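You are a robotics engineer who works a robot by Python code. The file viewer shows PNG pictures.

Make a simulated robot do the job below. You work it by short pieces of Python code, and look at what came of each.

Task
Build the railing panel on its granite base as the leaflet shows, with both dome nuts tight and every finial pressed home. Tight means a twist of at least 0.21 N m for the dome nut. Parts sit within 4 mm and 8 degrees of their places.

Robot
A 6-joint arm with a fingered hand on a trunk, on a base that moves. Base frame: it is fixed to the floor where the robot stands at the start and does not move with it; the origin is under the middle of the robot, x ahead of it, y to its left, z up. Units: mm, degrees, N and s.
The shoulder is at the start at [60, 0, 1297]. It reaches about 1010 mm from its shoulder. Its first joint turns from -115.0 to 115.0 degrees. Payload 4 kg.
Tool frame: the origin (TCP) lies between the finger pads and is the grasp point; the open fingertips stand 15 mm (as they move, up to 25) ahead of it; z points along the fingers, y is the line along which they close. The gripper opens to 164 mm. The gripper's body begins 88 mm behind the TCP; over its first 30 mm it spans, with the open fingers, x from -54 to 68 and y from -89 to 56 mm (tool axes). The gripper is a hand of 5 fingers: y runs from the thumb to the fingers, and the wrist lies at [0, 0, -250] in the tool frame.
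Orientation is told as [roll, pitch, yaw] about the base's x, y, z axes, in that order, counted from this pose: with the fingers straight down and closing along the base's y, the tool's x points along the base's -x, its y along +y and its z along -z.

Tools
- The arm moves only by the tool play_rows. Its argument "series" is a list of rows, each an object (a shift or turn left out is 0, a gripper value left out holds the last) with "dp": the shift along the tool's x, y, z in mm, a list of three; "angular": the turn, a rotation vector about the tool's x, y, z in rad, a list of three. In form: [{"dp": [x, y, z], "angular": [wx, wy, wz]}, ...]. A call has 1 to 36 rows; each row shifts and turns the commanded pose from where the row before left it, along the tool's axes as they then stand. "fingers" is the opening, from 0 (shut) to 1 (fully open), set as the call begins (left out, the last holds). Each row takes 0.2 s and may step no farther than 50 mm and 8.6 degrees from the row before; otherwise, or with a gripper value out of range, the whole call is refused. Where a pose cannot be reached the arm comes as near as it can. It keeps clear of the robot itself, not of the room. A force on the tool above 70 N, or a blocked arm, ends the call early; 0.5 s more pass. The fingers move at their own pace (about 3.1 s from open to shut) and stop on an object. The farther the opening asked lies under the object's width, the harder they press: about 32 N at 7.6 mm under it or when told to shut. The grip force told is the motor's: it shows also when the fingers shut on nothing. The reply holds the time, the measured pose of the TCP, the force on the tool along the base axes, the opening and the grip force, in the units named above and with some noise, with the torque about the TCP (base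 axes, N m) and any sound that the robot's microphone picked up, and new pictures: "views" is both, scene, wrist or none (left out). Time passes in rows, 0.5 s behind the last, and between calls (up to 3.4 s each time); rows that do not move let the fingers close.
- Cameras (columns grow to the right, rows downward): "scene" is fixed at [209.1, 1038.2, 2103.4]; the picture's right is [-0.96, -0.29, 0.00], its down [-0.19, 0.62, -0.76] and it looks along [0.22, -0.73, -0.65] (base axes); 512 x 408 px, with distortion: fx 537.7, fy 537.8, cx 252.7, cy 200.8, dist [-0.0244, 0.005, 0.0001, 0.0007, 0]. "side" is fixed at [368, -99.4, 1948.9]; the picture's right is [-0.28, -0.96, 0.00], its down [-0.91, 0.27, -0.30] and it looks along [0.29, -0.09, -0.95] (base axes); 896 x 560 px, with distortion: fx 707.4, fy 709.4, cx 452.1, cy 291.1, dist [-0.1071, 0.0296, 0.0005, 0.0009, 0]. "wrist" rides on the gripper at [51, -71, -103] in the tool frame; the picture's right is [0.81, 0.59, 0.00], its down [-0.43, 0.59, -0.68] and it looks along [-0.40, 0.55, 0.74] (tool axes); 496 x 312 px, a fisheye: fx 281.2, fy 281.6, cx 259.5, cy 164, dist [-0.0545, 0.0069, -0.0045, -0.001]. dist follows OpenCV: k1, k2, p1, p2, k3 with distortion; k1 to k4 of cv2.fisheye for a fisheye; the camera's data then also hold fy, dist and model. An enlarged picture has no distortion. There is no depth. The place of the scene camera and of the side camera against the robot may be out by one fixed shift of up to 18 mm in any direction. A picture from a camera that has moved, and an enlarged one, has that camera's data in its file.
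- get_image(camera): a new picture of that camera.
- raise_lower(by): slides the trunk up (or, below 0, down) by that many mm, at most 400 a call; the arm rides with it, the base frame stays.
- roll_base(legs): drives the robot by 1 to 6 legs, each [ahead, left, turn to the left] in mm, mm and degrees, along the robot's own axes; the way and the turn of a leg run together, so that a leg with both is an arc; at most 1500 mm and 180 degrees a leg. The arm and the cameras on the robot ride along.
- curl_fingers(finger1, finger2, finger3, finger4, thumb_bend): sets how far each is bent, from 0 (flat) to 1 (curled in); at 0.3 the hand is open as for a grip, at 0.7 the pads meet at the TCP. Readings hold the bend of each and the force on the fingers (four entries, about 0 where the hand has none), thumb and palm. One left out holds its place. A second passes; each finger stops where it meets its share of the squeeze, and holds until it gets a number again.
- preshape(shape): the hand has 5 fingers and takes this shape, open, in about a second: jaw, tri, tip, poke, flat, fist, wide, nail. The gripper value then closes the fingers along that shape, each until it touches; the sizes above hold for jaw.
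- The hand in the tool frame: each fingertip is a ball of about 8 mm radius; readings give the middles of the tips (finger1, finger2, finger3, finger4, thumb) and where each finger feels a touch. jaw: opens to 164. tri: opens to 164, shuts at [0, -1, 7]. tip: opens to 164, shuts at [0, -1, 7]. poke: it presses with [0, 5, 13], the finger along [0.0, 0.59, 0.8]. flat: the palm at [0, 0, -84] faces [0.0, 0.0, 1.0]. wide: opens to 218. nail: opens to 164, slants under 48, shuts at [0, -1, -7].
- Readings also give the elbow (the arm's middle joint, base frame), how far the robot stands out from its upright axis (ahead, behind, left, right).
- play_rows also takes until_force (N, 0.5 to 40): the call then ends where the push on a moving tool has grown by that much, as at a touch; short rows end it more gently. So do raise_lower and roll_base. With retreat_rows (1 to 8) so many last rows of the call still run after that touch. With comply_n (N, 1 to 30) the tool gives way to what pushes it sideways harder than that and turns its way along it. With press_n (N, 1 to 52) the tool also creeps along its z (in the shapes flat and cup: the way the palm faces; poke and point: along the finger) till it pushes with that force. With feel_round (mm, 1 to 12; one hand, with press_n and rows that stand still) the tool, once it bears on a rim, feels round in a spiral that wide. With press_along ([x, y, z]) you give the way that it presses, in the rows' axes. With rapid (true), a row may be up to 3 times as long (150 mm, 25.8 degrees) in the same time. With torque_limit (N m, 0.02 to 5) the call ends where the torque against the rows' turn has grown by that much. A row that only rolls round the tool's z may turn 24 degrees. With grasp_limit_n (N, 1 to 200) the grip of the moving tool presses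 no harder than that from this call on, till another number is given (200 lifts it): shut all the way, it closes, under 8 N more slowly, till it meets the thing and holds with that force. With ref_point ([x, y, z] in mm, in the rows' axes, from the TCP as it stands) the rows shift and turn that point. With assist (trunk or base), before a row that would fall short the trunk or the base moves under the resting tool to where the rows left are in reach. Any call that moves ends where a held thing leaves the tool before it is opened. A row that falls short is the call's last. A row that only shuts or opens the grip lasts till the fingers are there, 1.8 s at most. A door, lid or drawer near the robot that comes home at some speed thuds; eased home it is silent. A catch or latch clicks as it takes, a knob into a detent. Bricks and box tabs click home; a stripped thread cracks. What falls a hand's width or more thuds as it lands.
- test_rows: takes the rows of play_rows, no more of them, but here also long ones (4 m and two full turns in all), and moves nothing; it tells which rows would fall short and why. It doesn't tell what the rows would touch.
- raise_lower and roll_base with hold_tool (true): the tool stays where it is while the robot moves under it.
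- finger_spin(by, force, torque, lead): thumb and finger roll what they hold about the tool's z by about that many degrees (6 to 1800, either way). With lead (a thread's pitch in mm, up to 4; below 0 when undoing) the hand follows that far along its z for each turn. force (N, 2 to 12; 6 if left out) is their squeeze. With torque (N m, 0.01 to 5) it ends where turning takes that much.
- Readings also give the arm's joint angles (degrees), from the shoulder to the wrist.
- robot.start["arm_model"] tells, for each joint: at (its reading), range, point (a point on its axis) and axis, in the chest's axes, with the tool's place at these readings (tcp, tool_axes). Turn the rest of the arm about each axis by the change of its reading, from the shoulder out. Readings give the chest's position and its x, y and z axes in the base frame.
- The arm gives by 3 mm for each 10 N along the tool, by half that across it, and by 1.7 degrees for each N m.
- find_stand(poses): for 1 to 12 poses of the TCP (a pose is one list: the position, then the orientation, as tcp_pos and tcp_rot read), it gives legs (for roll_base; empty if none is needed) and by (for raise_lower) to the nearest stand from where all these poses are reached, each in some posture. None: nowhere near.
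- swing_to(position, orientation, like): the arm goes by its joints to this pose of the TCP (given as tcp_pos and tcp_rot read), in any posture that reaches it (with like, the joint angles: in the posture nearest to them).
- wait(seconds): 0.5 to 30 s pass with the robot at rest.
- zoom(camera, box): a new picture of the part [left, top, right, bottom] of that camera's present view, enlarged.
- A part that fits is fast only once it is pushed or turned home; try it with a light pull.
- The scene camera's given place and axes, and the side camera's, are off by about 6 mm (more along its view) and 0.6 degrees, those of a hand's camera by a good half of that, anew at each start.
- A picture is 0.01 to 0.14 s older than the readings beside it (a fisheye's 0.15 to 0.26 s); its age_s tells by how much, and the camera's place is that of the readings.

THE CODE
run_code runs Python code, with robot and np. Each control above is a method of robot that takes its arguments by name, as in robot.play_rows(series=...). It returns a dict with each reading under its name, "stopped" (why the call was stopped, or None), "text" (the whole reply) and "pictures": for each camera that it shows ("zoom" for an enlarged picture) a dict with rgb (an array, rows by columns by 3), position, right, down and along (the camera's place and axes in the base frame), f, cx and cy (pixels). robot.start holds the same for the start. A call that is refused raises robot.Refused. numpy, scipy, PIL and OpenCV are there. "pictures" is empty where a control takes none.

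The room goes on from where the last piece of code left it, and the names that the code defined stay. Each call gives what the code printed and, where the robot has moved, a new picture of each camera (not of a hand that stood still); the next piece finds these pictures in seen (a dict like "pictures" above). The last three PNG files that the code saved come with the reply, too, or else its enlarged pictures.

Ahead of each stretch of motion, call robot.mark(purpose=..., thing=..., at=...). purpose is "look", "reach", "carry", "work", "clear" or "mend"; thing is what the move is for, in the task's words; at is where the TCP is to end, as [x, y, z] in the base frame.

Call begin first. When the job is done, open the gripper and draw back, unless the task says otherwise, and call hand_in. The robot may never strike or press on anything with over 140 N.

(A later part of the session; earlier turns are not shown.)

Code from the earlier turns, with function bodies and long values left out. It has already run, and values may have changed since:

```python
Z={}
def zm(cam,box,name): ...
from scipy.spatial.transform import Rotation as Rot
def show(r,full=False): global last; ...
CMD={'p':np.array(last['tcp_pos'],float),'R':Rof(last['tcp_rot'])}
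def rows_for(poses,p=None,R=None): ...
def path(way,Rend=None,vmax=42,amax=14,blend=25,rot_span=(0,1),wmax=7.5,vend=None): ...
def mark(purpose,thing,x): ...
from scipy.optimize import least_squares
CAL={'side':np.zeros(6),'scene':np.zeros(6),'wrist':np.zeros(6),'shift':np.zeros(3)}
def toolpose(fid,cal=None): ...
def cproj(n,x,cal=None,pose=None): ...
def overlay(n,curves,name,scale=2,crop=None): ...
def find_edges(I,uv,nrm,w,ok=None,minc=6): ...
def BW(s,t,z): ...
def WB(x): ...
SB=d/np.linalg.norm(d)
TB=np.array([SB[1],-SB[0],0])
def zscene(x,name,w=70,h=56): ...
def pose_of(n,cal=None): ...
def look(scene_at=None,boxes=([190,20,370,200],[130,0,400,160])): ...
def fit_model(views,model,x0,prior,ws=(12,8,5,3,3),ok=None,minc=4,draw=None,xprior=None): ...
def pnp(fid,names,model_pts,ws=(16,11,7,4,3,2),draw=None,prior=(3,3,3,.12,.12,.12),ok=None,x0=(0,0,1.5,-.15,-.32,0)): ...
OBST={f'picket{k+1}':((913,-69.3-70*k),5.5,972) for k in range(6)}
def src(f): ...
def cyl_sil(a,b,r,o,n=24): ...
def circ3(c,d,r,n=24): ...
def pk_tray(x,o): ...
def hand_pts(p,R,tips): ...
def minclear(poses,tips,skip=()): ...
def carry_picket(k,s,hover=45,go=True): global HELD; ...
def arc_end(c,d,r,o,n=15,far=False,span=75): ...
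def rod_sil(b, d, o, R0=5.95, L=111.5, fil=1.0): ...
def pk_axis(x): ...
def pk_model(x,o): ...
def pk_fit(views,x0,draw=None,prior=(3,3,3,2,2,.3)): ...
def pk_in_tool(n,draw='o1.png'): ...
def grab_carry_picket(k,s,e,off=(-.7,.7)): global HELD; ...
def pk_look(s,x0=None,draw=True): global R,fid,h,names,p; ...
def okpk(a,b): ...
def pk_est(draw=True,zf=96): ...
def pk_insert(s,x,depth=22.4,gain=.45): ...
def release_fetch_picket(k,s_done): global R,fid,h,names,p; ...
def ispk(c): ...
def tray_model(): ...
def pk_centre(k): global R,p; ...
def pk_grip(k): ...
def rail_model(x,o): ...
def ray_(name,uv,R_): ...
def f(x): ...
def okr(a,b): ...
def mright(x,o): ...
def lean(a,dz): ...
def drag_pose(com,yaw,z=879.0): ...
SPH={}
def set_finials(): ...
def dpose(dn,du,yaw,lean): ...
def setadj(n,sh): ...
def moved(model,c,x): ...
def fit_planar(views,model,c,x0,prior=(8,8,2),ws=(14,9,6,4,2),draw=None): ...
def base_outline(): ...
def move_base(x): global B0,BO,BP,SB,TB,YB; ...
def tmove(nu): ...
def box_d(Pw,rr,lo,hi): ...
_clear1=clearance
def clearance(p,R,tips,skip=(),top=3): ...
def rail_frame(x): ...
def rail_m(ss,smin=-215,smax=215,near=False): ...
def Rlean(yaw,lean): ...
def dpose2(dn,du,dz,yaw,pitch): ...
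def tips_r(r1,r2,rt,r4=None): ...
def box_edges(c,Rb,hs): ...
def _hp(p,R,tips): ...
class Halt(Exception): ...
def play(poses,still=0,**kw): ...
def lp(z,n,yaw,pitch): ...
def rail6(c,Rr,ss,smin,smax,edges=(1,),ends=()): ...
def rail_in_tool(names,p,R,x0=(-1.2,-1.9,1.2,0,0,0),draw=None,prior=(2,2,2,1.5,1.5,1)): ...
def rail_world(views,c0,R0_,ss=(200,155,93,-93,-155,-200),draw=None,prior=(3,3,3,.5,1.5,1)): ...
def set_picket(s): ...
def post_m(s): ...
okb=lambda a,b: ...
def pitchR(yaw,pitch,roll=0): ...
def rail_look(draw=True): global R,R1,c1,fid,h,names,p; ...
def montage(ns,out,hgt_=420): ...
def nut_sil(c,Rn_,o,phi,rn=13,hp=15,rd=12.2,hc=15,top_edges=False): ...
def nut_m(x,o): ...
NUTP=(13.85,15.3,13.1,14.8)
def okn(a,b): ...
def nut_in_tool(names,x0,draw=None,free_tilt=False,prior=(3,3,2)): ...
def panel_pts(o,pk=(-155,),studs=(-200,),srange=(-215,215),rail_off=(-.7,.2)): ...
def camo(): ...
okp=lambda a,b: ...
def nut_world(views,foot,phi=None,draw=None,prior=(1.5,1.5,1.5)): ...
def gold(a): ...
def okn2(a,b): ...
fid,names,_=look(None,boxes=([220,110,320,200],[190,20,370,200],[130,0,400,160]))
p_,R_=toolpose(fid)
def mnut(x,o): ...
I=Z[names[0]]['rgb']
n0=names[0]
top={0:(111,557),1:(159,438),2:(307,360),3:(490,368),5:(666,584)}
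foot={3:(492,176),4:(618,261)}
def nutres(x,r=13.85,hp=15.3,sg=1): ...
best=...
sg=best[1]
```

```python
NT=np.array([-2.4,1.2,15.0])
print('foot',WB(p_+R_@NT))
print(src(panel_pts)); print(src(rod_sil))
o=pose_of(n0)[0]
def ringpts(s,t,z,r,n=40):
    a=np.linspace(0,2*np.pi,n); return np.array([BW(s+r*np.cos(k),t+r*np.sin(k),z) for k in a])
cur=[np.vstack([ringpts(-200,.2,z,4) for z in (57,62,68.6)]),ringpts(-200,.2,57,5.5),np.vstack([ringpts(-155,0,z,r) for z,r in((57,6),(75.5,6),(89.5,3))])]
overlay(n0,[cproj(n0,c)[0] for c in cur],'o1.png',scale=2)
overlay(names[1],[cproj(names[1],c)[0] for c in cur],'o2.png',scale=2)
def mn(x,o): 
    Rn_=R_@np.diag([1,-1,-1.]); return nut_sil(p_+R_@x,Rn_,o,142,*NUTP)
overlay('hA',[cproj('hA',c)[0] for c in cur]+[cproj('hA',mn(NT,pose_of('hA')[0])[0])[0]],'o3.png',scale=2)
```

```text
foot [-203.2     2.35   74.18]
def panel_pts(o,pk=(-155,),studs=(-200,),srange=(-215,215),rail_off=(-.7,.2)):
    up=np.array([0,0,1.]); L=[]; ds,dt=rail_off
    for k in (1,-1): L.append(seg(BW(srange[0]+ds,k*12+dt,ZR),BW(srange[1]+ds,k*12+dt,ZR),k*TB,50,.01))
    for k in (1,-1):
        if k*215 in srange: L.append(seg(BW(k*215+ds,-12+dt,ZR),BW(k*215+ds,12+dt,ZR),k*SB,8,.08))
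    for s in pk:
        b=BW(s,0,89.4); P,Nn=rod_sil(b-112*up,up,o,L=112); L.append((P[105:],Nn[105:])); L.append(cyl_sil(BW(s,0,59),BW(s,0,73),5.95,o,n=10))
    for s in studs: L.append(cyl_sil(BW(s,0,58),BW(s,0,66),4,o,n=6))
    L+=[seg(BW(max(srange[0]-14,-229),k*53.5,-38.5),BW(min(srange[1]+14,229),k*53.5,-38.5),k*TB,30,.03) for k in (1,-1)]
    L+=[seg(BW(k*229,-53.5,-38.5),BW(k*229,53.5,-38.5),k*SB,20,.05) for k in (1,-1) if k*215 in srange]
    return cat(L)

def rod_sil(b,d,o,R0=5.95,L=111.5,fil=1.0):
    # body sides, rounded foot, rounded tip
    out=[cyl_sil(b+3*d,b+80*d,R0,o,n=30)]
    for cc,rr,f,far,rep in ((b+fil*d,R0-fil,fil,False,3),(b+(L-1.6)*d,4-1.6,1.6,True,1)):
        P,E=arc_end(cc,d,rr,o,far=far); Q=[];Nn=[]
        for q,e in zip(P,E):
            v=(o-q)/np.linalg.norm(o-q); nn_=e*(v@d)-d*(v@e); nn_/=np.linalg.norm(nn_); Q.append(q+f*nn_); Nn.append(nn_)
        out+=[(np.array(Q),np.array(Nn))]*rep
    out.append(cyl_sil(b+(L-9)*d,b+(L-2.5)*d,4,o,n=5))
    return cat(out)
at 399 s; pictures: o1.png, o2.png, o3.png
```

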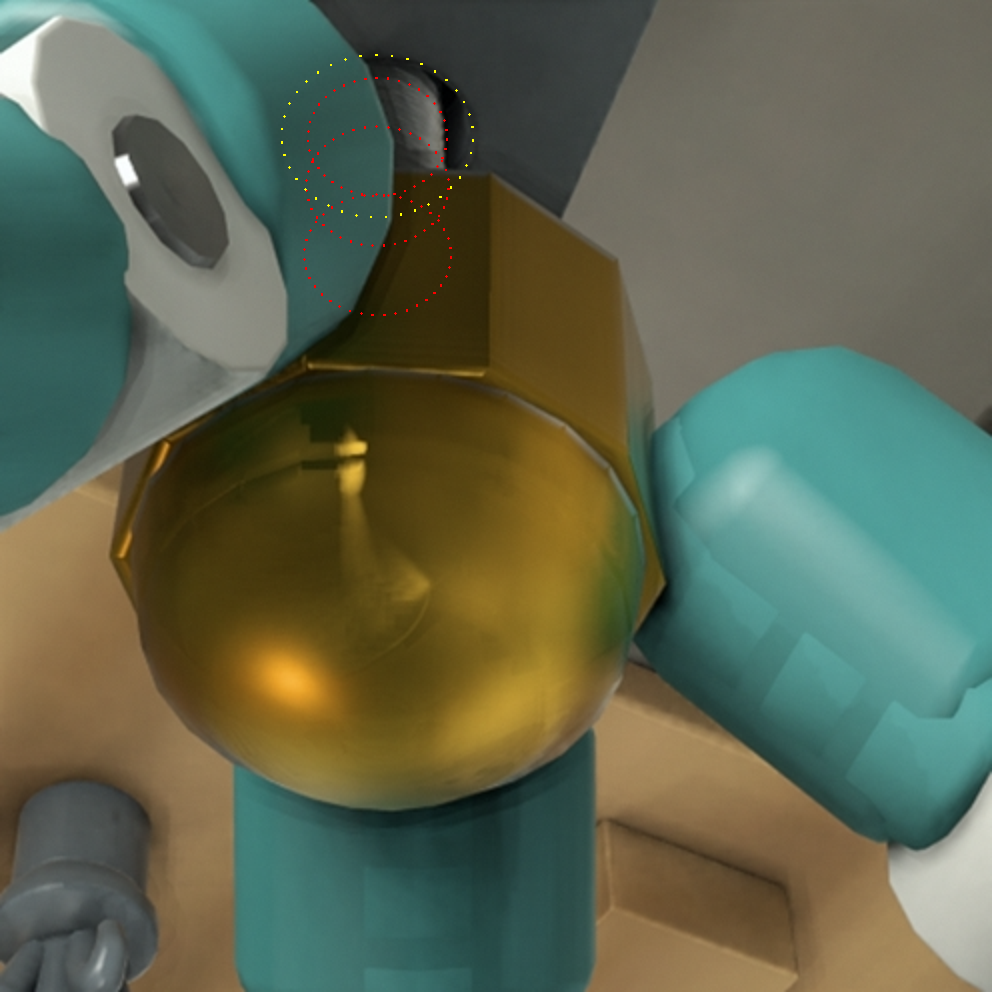

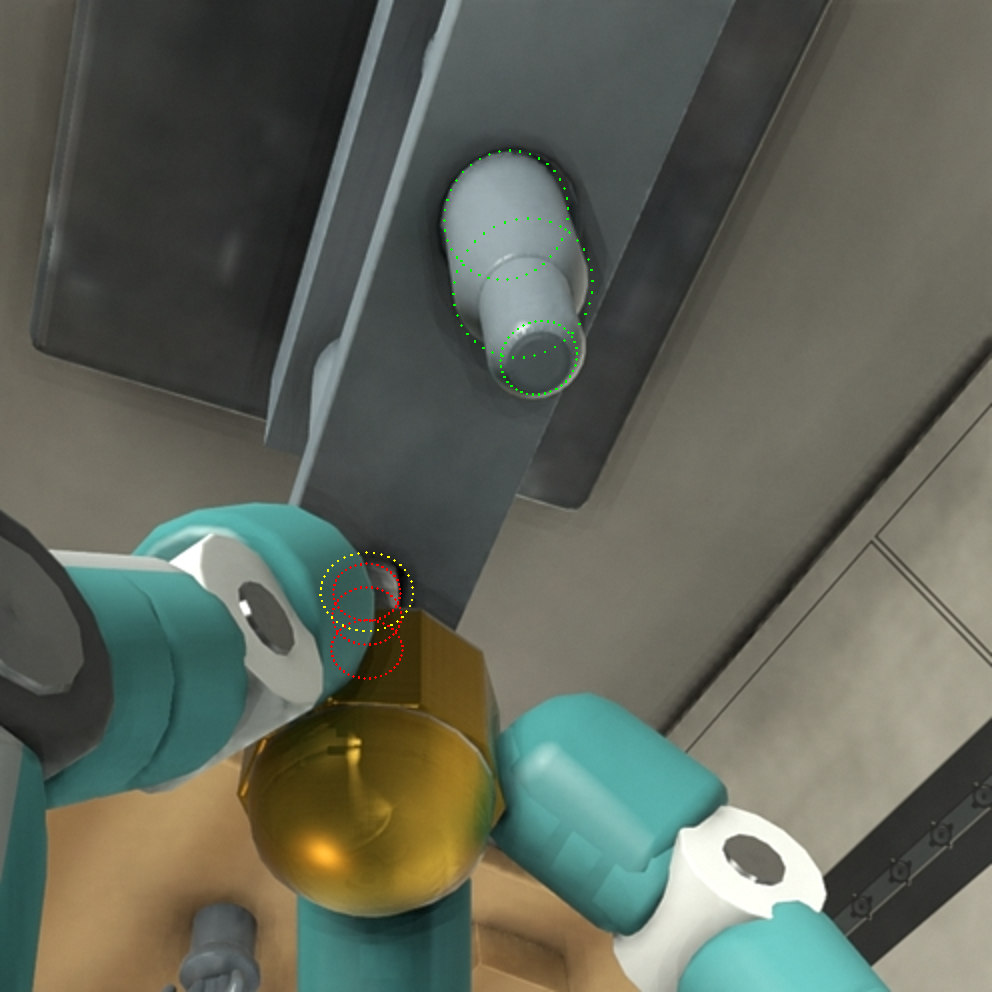

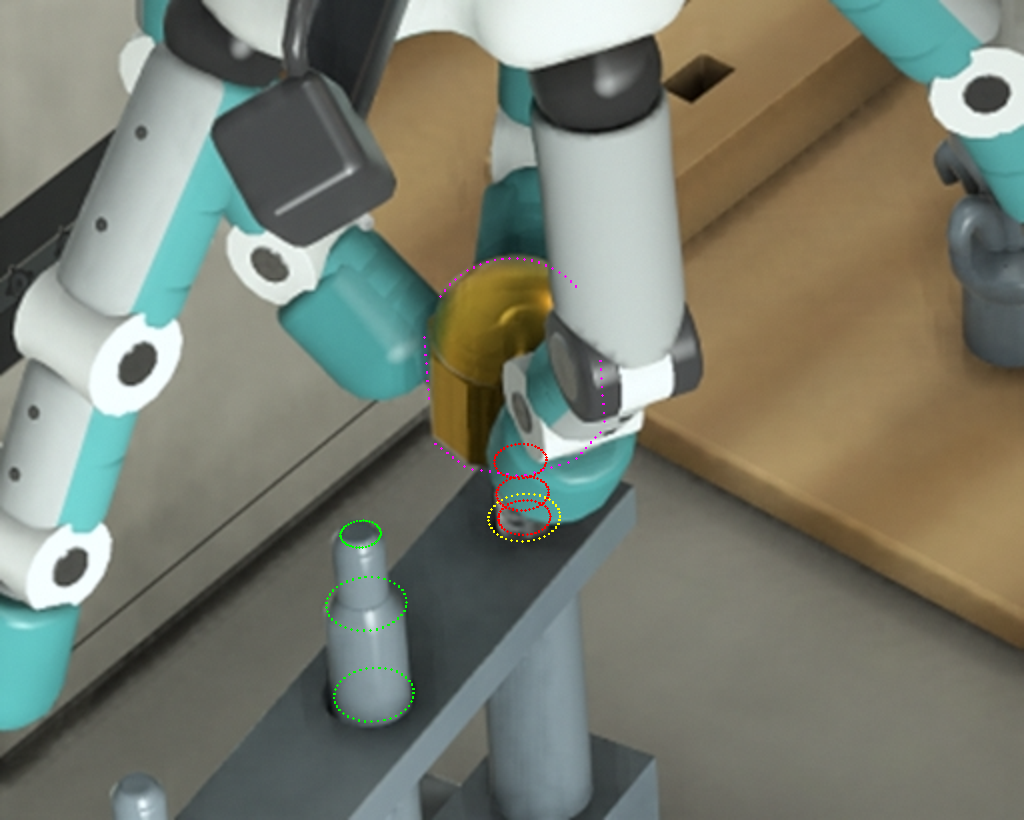

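```python
d=3.3*SB-2.0*TB+np.array([0,0,-2.5])
mark('carry','dome nut',CMD['p']+d+[0,0,-4])
r=play(path([CMD['p']+d],vmax=6,amax=3),still=1); show(r) if False else None
print(last['tcp_pos'],WB(np.array(last['tcp_pos'])),last['wrist_force'],last['fingertips'])
fid,names,h=look(None,boxes=([190,20,370,200],[130,0,400,160],[220,110,320,200]))
p_,R_=pnp(fid,names[:2],panel_pts(pose_of(names[0])[0],pk=(-155,),studs=(),srange=(-215,-80)),x0=CAL['f113'],ok=okp,draw=['p0.png','p1.png'])
print(WB(p_),'foot',WB(p_+R_@NT))
zscene(BW(-200,0,75),'hA',50,40)
overlay('hA',[cproj('hA',c)[0] for c in cur]+[cproj('hA',mn(NT,pose_of('hA')[0])[0])[0]],'o3.png',scale=2)
```

```text
t 400.0 stop None | nuz [ 704.54  119.1  1003.4 ] rot [0.0, 0.1, -135.9] F [ 1.09  0.52 -1.6 ] M [0.05, 0.03, 0.03] w 23.0 grip 11.4 [0.0, 4.7, 8.3, 0.0, 10.1, 0.0]
    ['touch: [-, [6.7, 11.5, 5.6], [-10.4, 12.3, 6.1], -, [-1.5, -12.5, 6.0]]', "joints allow a turn about the tool's z of: [110.0, -220.0]"]
    cmd [ 703.03  119.62 1003.31] meas-cmd [ 1.51 -0.52  0.09]
[701.4, -136.4, 1003.4] [-197.81   -0.77   86.39] [1.2, 0.1, -1.6] [[92.2, -29.9, 4.4], [11.3, 14.9, 6.2], [-12.0, 17.8, 6.1], [-88.5, -29.1, 6.1], [0.4, -18.7, 6.4]]
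f115 pnp d [ 0.96 -0.16 -2.25] [-0.35 -0.08 -0.05] [123, 180] 0.27 [0.05 0.09 0.17]
[-198.45    0.08   85.07] foot [-201.17   -0.32   70.09]
at 400 s; pictures: scene, wrist, side, p1.png, hA.png, o3.png
```

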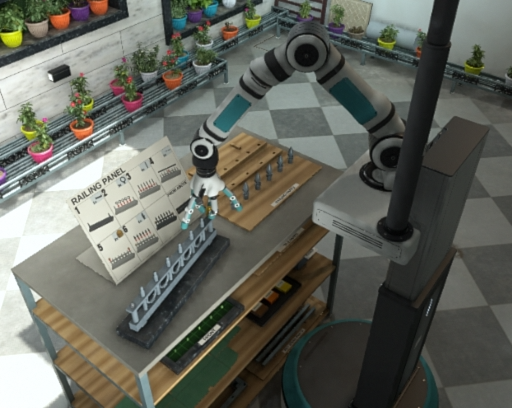

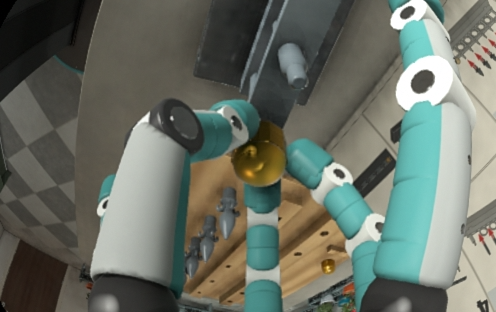

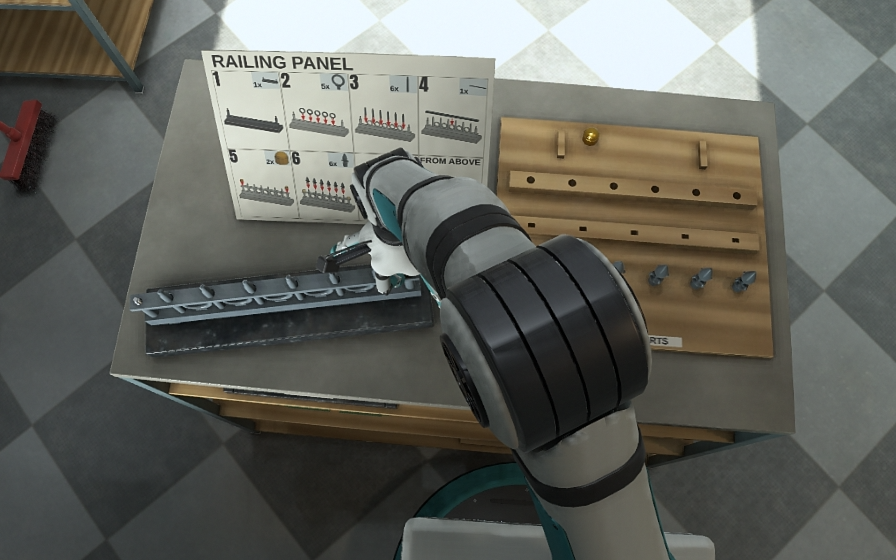

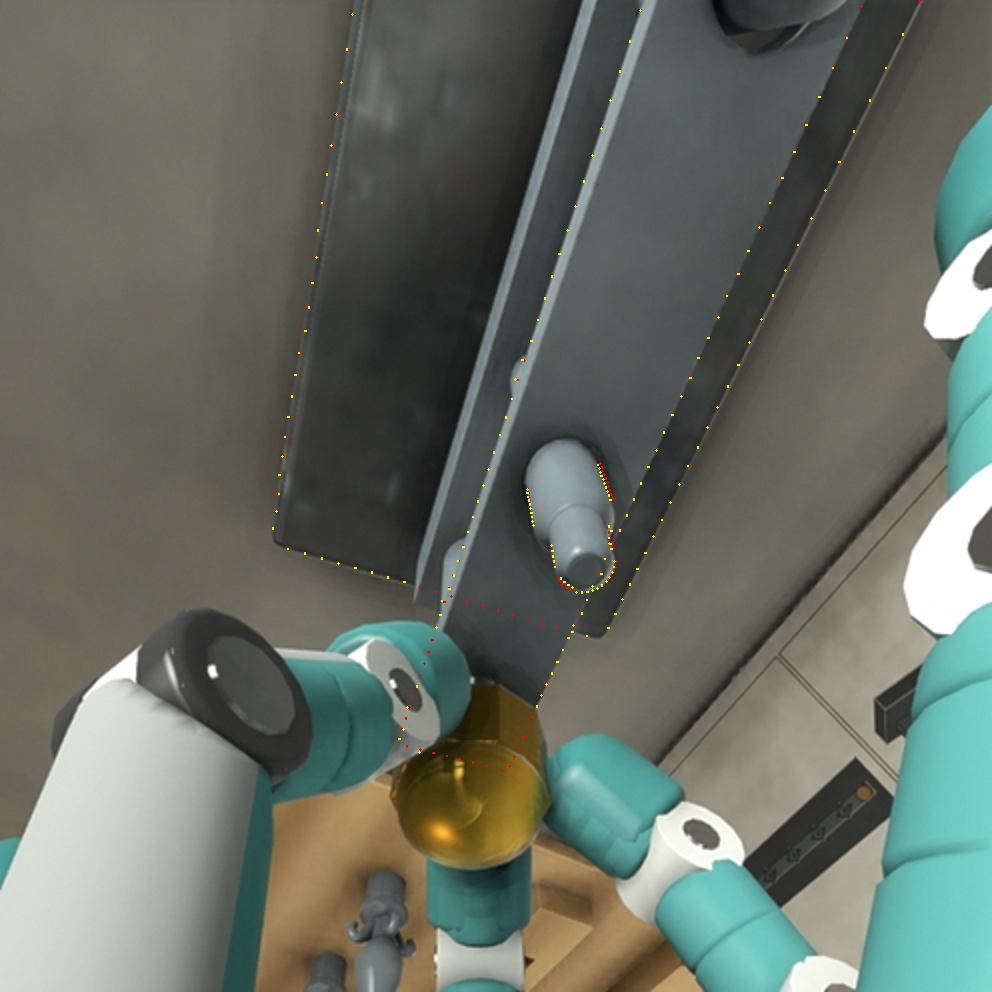

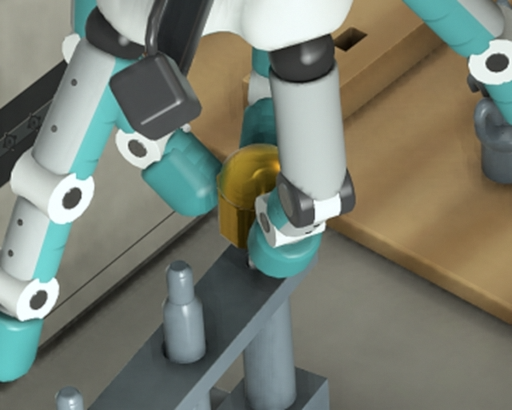

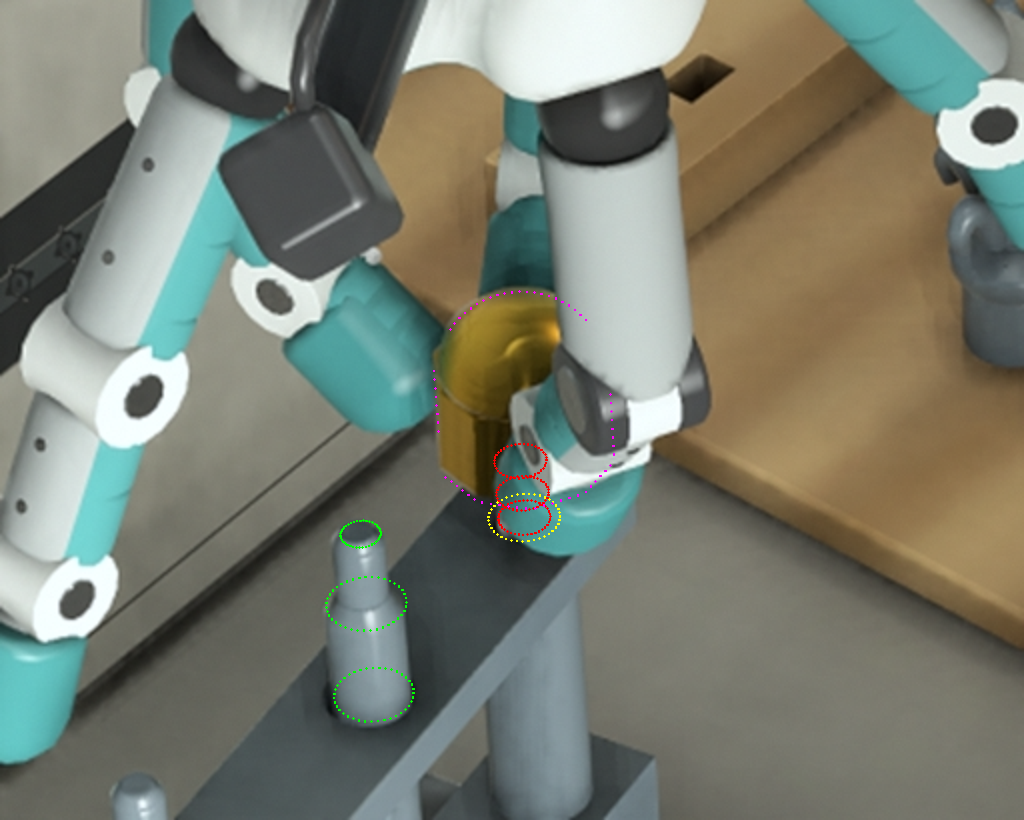

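```python
p0=CMD['p'].copy()
tgt=p0+.3*TB+.2*SB+np.array([0,0,-9])
poses=[(p0+(tgt-p0)*f,CMD['R']) for f in np.linspace(0,1,7)[1:]]
r=play(poses,until_force=3); print(r['text'][:900])
print(WB(np.array(last['tcp_pos'])), WB(CMD['p']))
fid,names,h=look(None,boxes=([190,20,370,200],[130,0,400,160],[220,110,320,200]))
p_,R_=pnp(fid,names[:2],panel_pts(pose_of(names[0])[0],pk=(-155,),studs=(),srange=(-215,-80)),x0=CAL['f113'],ok=okp)
print(WB(p_),'foot',WB(p_+R_@NT))
zscene(BW(-200,0,75),'hA',50,40)
overlay('hA',[cproj('hA',c)[0] for c in cur]+[cproj('hA',mn(NT,pose_of('hA')[0])[0])[0]],'o3.png',scale=2)
```

```text
t 401.7 stop None | nuz [704.39 118.94 995.8 ] rot [0.0, 0.1, -135.9] F [ 2.04  1.41 -0.6 ] M [0.06, 0.01, 0.02] w 21.4 grip 11.7 [0.0, 4.9, 8.9, 0.1, 10.6, 0.1]
    ['touch: [-, [7.1, 11.1, 6.6], [-10.3, 11.9, 6.0], -, [-1.7, -12.4, 7.5]]', "joints allow a turn about the tool's z of: [110.0, -220.0]"]
    cmd [703.29 119.87 994.31] meas-cmd [ 1.11 -0.93  1.49]
time_s: 401.7
tcp_pos: [701.2, -136.5, 995.8]
tcp_rot: [0.0, 0.1, -135.9]
wrist_force: [2.4, 0.6, -0.6]
moment: [0.06, 0.01, 0.02]
width: 21.4
finger_force: 11.7
shape: tip
bend: [0.24, 0.65, 0.64, 0.27, 0.66]
finger forces: [0.0, 4.9, 8.9, 0.1, 10.6, 0.1]
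fingertips: [[92.2, -29.9, 4.4], [11.3, 14.9, 6.2], [-12.0, 17.8, 6.1], [-88.5, -29.1, 6.1], [0.1, -16.7, 6.4]]
touch: [-, [7.1, 11.1, 6.6], [-10.3, 11.9, 6.0], -, [-1.7, -12.4, 7.5]]
joint angles: [-30.1, 37.4, 0.0, 107.0, 0.1, 35.3, 55.5]
elbow: [436.7, -180.5, 1552.6]
joints allow a turn about the tool's z of: [110.0, -220.0]
trunk travel left (down, up): [-825.0, 165.0]
robot x, y, heading: [137.1, -201.2, -20.7]
stands out: [569.0, 337.0, 367.0, 308.0]
chest position: [141.8, -201.1, 1296.9]
chest axes: [[0.9368, -0.3498, -0.0016], [0.3498, 0.9368, -0.002], [0.0022, 0.0013, 1.0]]
[-197.95   -0.95   78.79] [-196.83   -1.86   77.3 ]
f116 pnp d [ 1.87 -0.74 -3.04] [-0.3  -0.02 -0.03] [122, 171] 0.26 [0.05 0.08 0.15]
[-198.19    0.68   76.07] foot [-200.91    0.28   61.09]
at 402 s; pictures: scene, wrist, side, w116_2.png, hA.png, o3.png
```

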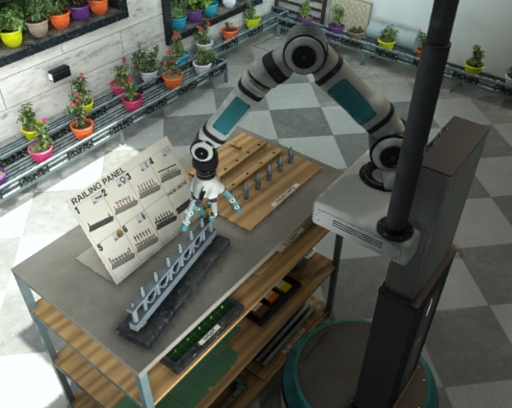

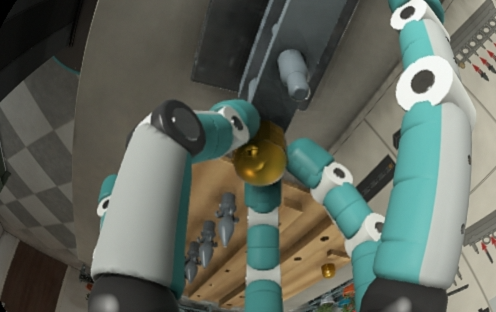

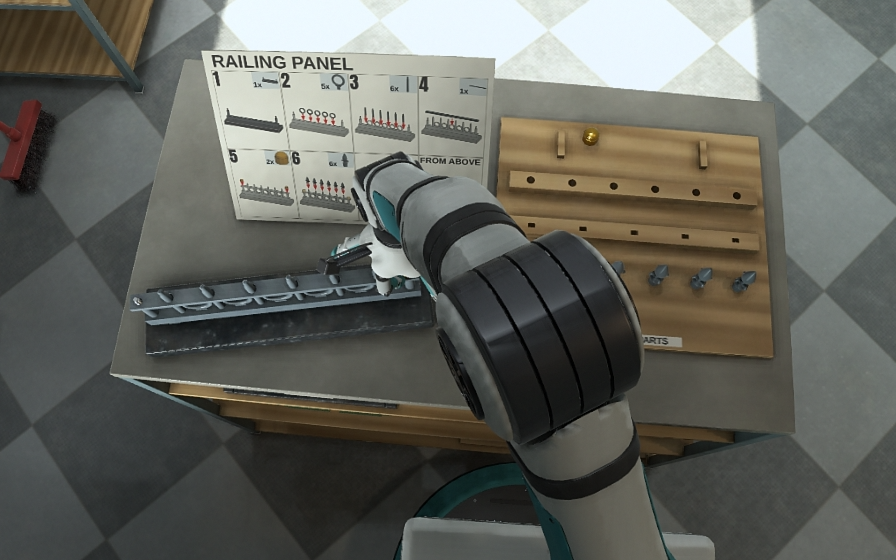

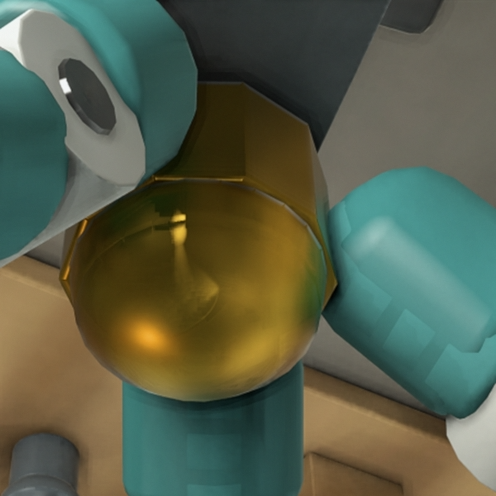

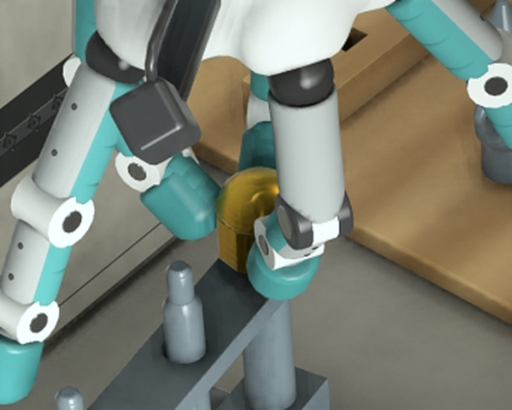

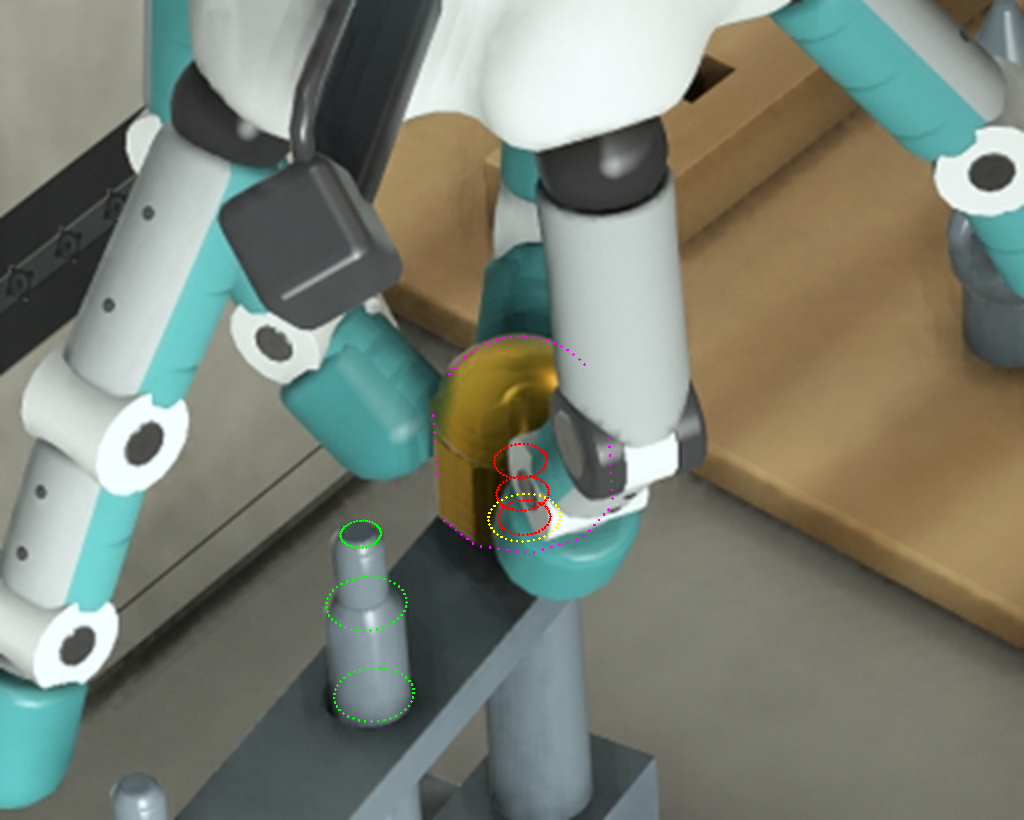

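```python
p0=CMD['p'].copy()
tgt=p0+.5*TB+np.array([0,0,-6])
poses=[(p0+(tgt-p0)*f,CMD['R']) for f in np.linspace(0,1,7)[1:]]
r=play(poses,until_force=3); print(r['text'][:500])
print(WB(np.array(last['tcp_pos'])), WB(CMD['p']))
fid,names,h=look(None,boxes=([190,20,370,200],[130,0,400,160],[220,110,320,200]))
p_,R_=pnp(fid,names[:2],panel_pts(pose_of(names[0])[0],pk=(-155,),studs=(),srange=(-215,-80)),x0=CAL['f113'],ok=okp)
print(WB(p_),'foot',WB(p_+R_@NT))
zscene(BW(-200,0,75),'hA',50,40)
overlay('hA',[cproj('hA',c)[0] for c in cur]+[cproj('hA',mn(NT,pose_of('hA')[0])[0])[0]],'o3.png',scale=2)
```

```text
t 402.7 stop stopped in row 3: the force on the tool changed by as much as was asked; the commanded pose now lies on the row's line, as far along as the tool got | nuz [705.08 120.8  994.6 ] rot [0.0, 0.1, -136.0] F [ 1.71  0.86 -2.8 ] M [0.01, 0.03, -0.02] w 21.6 grip 11.5 [0.1, 4.5, 9.8, 0.0, 10.9, 0.0]
    ['touch: [-, [6.4, 11.2, 5.6], [-10.3, 11.7, 5.5], -, [-1.9, -12.1, 7.0]]', "joints allow a turn about the tool's z of: [110.0, -220.0]", "stopped in row 3: the force on the tool changed by as much as was asked; the commanded pose now lies on the row's line, as far along as the tool got"]
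    cmd [705.08 120.8  994.6 ] meas-cmd [0. 0. 0.]
time_s: 402.7
tcp_pos: [702.5, -135.0, 994.6]
tcp_rot: [0.0, 0.1, -136.0]
wrist_force: [1.9, 0.2, -2.8]
moment: [0.01, 0.03, -0.02]
width: 21.6
finger_force: 11.5
shape: tip
bend: [0.24, 0.65, 0.64, 0.27, 0.65]
finger forces: [0.1, 4.5, 9.8, 0.0, 10.9, 0.0]
fingertips: [[92.2, -29.9, 4.4], [12.2, 14.3, 5.6], [-12.0, 17.8, 6.1], [-88.5, -29.1, 6.1], [0.1, -16.7, 6.4]]
touch: [-, [6.4, 11.2, 5.6], [-10.3, 11.7, 5.5], -, [-1.9, -12.1, 7.0]]
joint angles: [-30.1, 37.6, 0.0, 107.0, 0.1, 35.2, 55.5]
e
[-196.25    0.07   77.59] [-196.25    0.07   77.59]
f117 pnp d [ 1.77 -1.73 -3.08] [-0.33 -0.08  0.02] [124, 172] 0.25 [0.05 0.08 0.14]
[-197.99    0.73   74.5 ] foot [-200.7     0.32   59.51]
at 403 s; pictures: scene, wrist, side, w117_2.png, hA.png, o3.png
```

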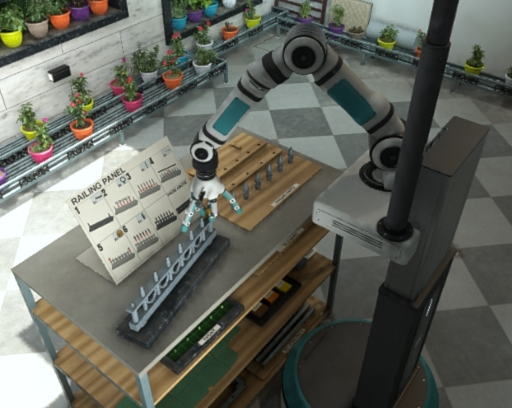

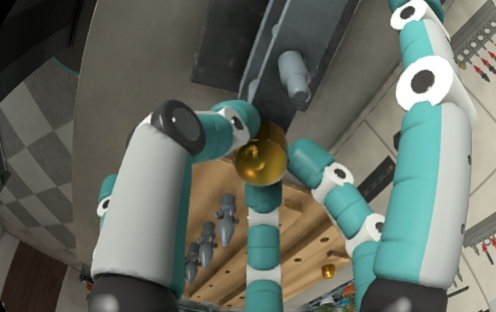

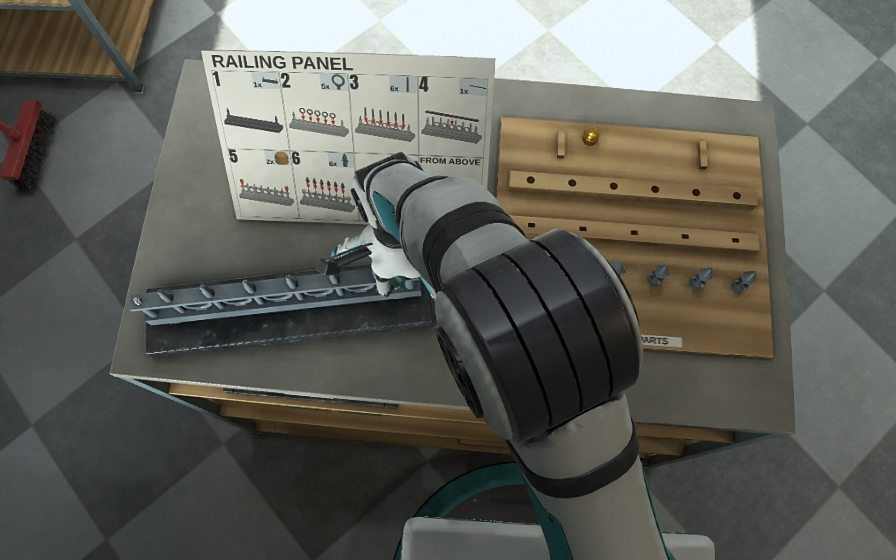

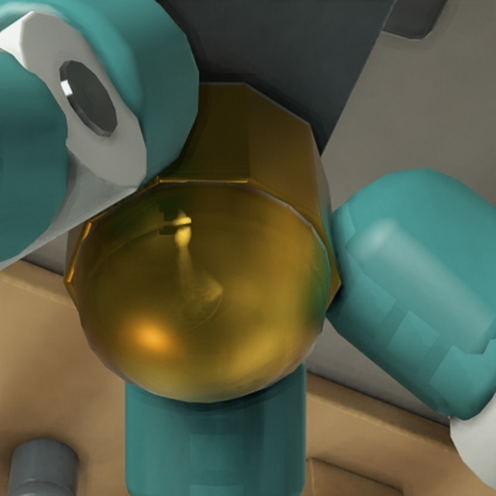

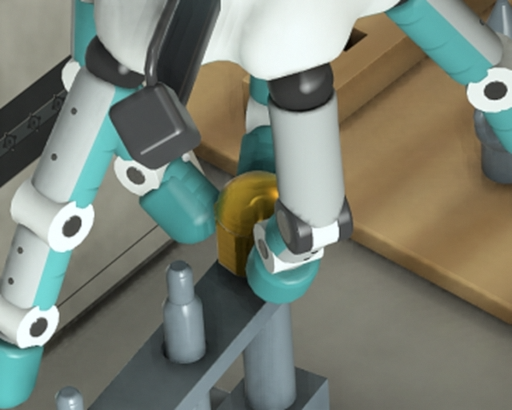

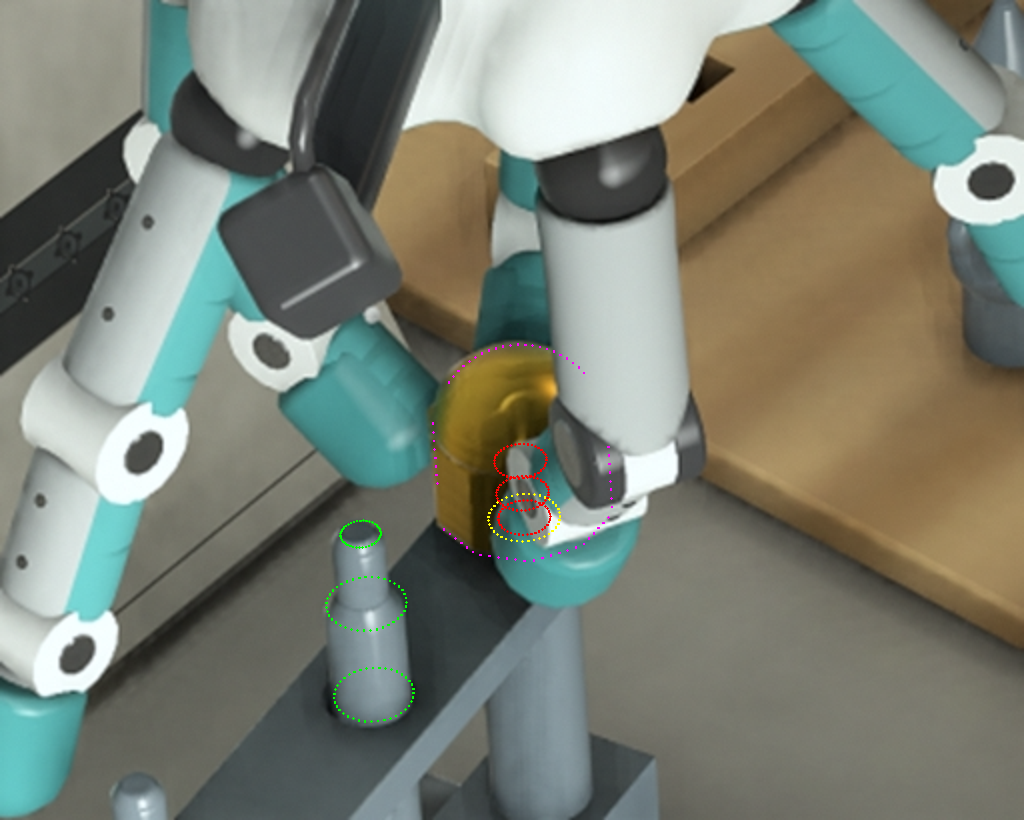

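```python
mark('work','dome nut',CMD['p']+[0,0,-3])
q0=last.get('joint_angles') or last.get('joint angles'); print(list(last.keys()))
r=robot.finger_spin(by=24,force=6,lead=1.25); print(r['text'])
last=r
zm('wrist',[220,110,320,200],'wA'); zscene(BW(-200,0,75),'hA',50,40)
```

```text
['stopped', 'text', 'time_s', 'tcp_pos', 'tcp_rot', 'wrist_force', 'moment', 'width', 'finger_force', 'shape', 'bend', 'finger forces', 'fingertips', 'touch', 'joint angles', 'elbow', "joints allow a turn about the tool's z of", 'trunk travel left (down, up)', 'robot x, y, heading', 'stands out', 'chest position', 'chest axes', 'stopped in row 3', 'pictures']
time_s: 408.8
tcp_pos: [702.2, -135.8, 994.3]
tcp_rot: [0.3, 0.2, -159.8]
wrist_force: [-0.3, -0.8, -0.4]
mean force: [0.8, 0.04, 0.06]
moment: [-0.03, -0.02, -0.03]
width: 31.4
finger_force: 0.1
shape: tip
bend: [0.0, 0.62, 0.62, 0.0, 0.63]
finger forces: [0.1, 0.1, 0.1, 0.1, 0.1, 0.1]
fingertips: [[112.4, -36.5, -11.2], [13.5, 18.9, 5.9], [-14.2, 19.8, 7.1], [-113.0, -36.4, -10.3], [-0.5, -24.3, 7.7]]
joint angles: [-30.2, 37.5, 0.0, 107.2, -0.2, 35.0, 79.7]
elbow: [435.5, -180.9, 1551.1]
trunk travel left (down, up): [-825.0, 165.0]
robot x, y, heading: [137.1, -201.2, -20.7]
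stands out: [579.0, 337.0, 377.0, 308.0]
chest position: [141.6, -201.1, 1296.9]
chest axes: [[0.9368, -0.3498, -0.0014], [0.3498, 0.9368, -0.0019], [0.002, 0.0012, 1.0]]
fingers rolled: 24.0
strokes: 1
at 409 s; pictures: scene, wrist, side, wA.png, hA.png
```

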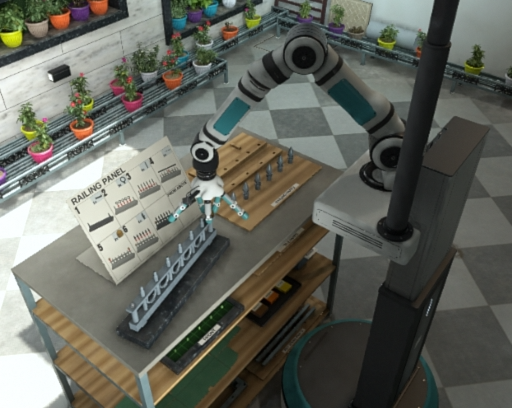

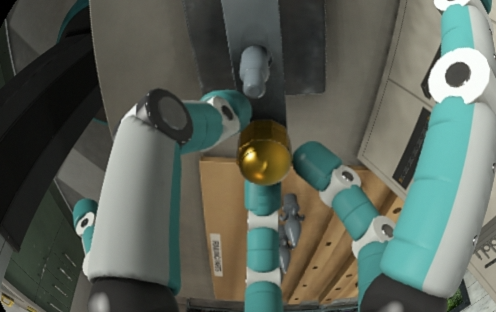

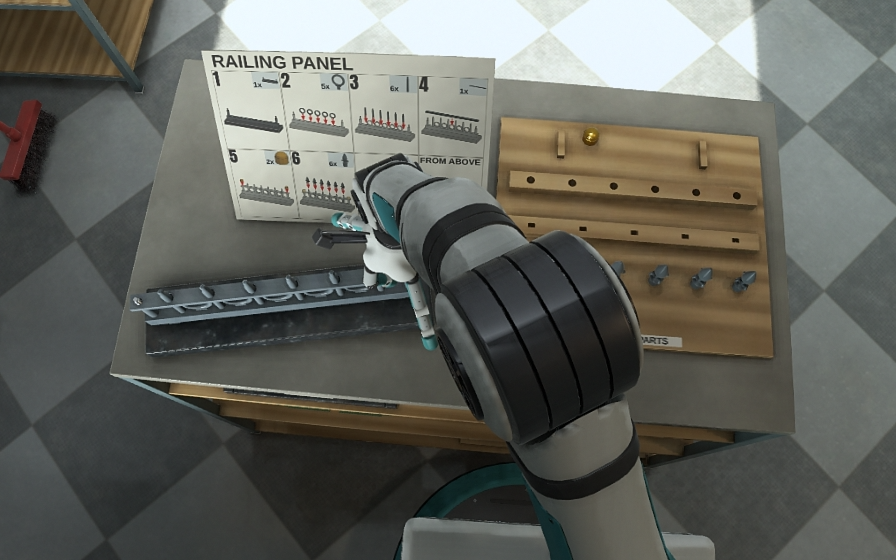

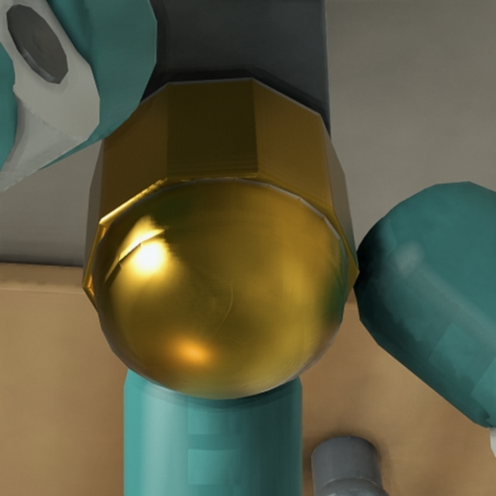

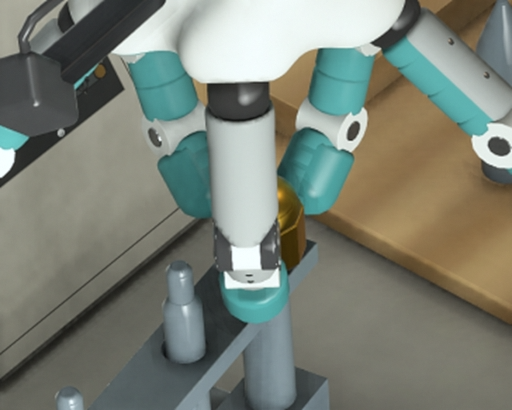

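```python
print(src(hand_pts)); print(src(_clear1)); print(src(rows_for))
print(OBST if isinstance(OBST,dict) and False else list(OBST)[:60]); print(list(SPH)[:30])
show(r)
fid,names,h=look(None,boxes=([190,20,370,200],[130,0,400,160],[220,110,320,200]))
p_,R_=pnp(fid,names[:2],panel_pts(pose_of(names[0])[0],pk=(-155,),studs=(),srange=(-215,-80)),x0=CAL['f113'],ok=okp)
print(WB(p_))
zm('wrist',[0,0,496,312],'wfull')
zscene(BW(-200,0,110),'hB',110,88)
```

```text
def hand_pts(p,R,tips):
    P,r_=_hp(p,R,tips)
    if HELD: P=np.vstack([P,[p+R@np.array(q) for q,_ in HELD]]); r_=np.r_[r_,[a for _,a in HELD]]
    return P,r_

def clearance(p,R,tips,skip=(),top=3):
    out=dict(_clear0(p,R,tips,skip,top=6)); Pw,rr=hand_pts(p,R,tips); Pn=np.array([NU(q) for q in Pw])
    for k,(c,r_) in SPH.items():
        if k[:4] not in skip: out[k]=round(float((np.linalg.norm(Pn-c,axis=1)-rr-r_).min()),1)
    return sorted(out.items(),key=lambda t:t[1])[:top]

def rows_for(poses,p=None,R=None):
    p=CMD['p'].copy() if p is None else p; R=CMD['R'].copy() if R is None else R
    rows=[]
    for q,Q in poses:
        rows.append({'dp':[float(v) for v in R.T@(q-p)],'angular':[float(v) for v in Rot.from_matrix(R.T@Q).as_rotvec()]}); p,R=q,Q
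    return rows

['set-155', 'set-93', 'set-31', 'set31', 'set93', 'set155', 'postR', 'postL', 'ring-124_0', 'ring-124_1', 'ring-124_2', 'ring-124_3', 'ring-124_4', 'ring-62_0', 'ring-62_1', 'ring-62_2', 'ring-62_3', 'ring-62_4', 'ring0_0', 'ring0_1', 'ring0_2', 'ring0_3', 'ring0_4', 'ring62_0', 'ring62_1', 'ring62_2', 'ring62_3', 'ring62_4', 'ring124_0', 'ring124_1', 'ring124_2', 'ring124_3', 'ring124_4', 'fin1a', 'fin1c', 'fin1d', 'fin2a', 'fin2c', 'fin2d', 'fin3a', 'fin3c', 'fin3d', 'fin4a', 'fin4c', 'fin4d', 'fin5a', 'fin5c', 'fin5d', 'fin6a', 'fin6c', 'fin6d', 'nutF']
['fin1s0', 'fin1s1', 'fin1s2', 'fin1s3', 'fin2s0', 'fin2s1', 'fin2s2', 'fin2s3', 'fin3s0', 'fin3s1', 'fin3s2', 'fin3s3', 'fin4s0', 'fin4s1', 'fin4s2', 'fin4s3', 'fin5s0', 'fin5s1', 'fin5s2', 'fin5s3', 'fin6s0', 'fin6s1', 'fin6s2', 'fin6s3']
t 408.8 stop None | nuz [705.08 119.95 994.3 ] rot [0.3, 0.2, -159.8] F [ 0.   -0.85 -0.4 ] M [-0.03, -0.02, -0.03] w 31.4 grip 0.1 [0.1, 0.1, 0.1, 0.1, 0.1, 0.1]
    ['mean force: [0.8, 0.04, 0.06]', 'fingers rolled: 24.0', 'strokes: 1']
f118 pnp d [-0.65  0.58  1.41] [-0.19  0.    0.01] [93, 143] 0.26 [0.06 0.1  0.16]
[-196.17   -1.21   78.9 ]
at 409 s; pictures: w118_2.png, wfull.png, hB.png
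```

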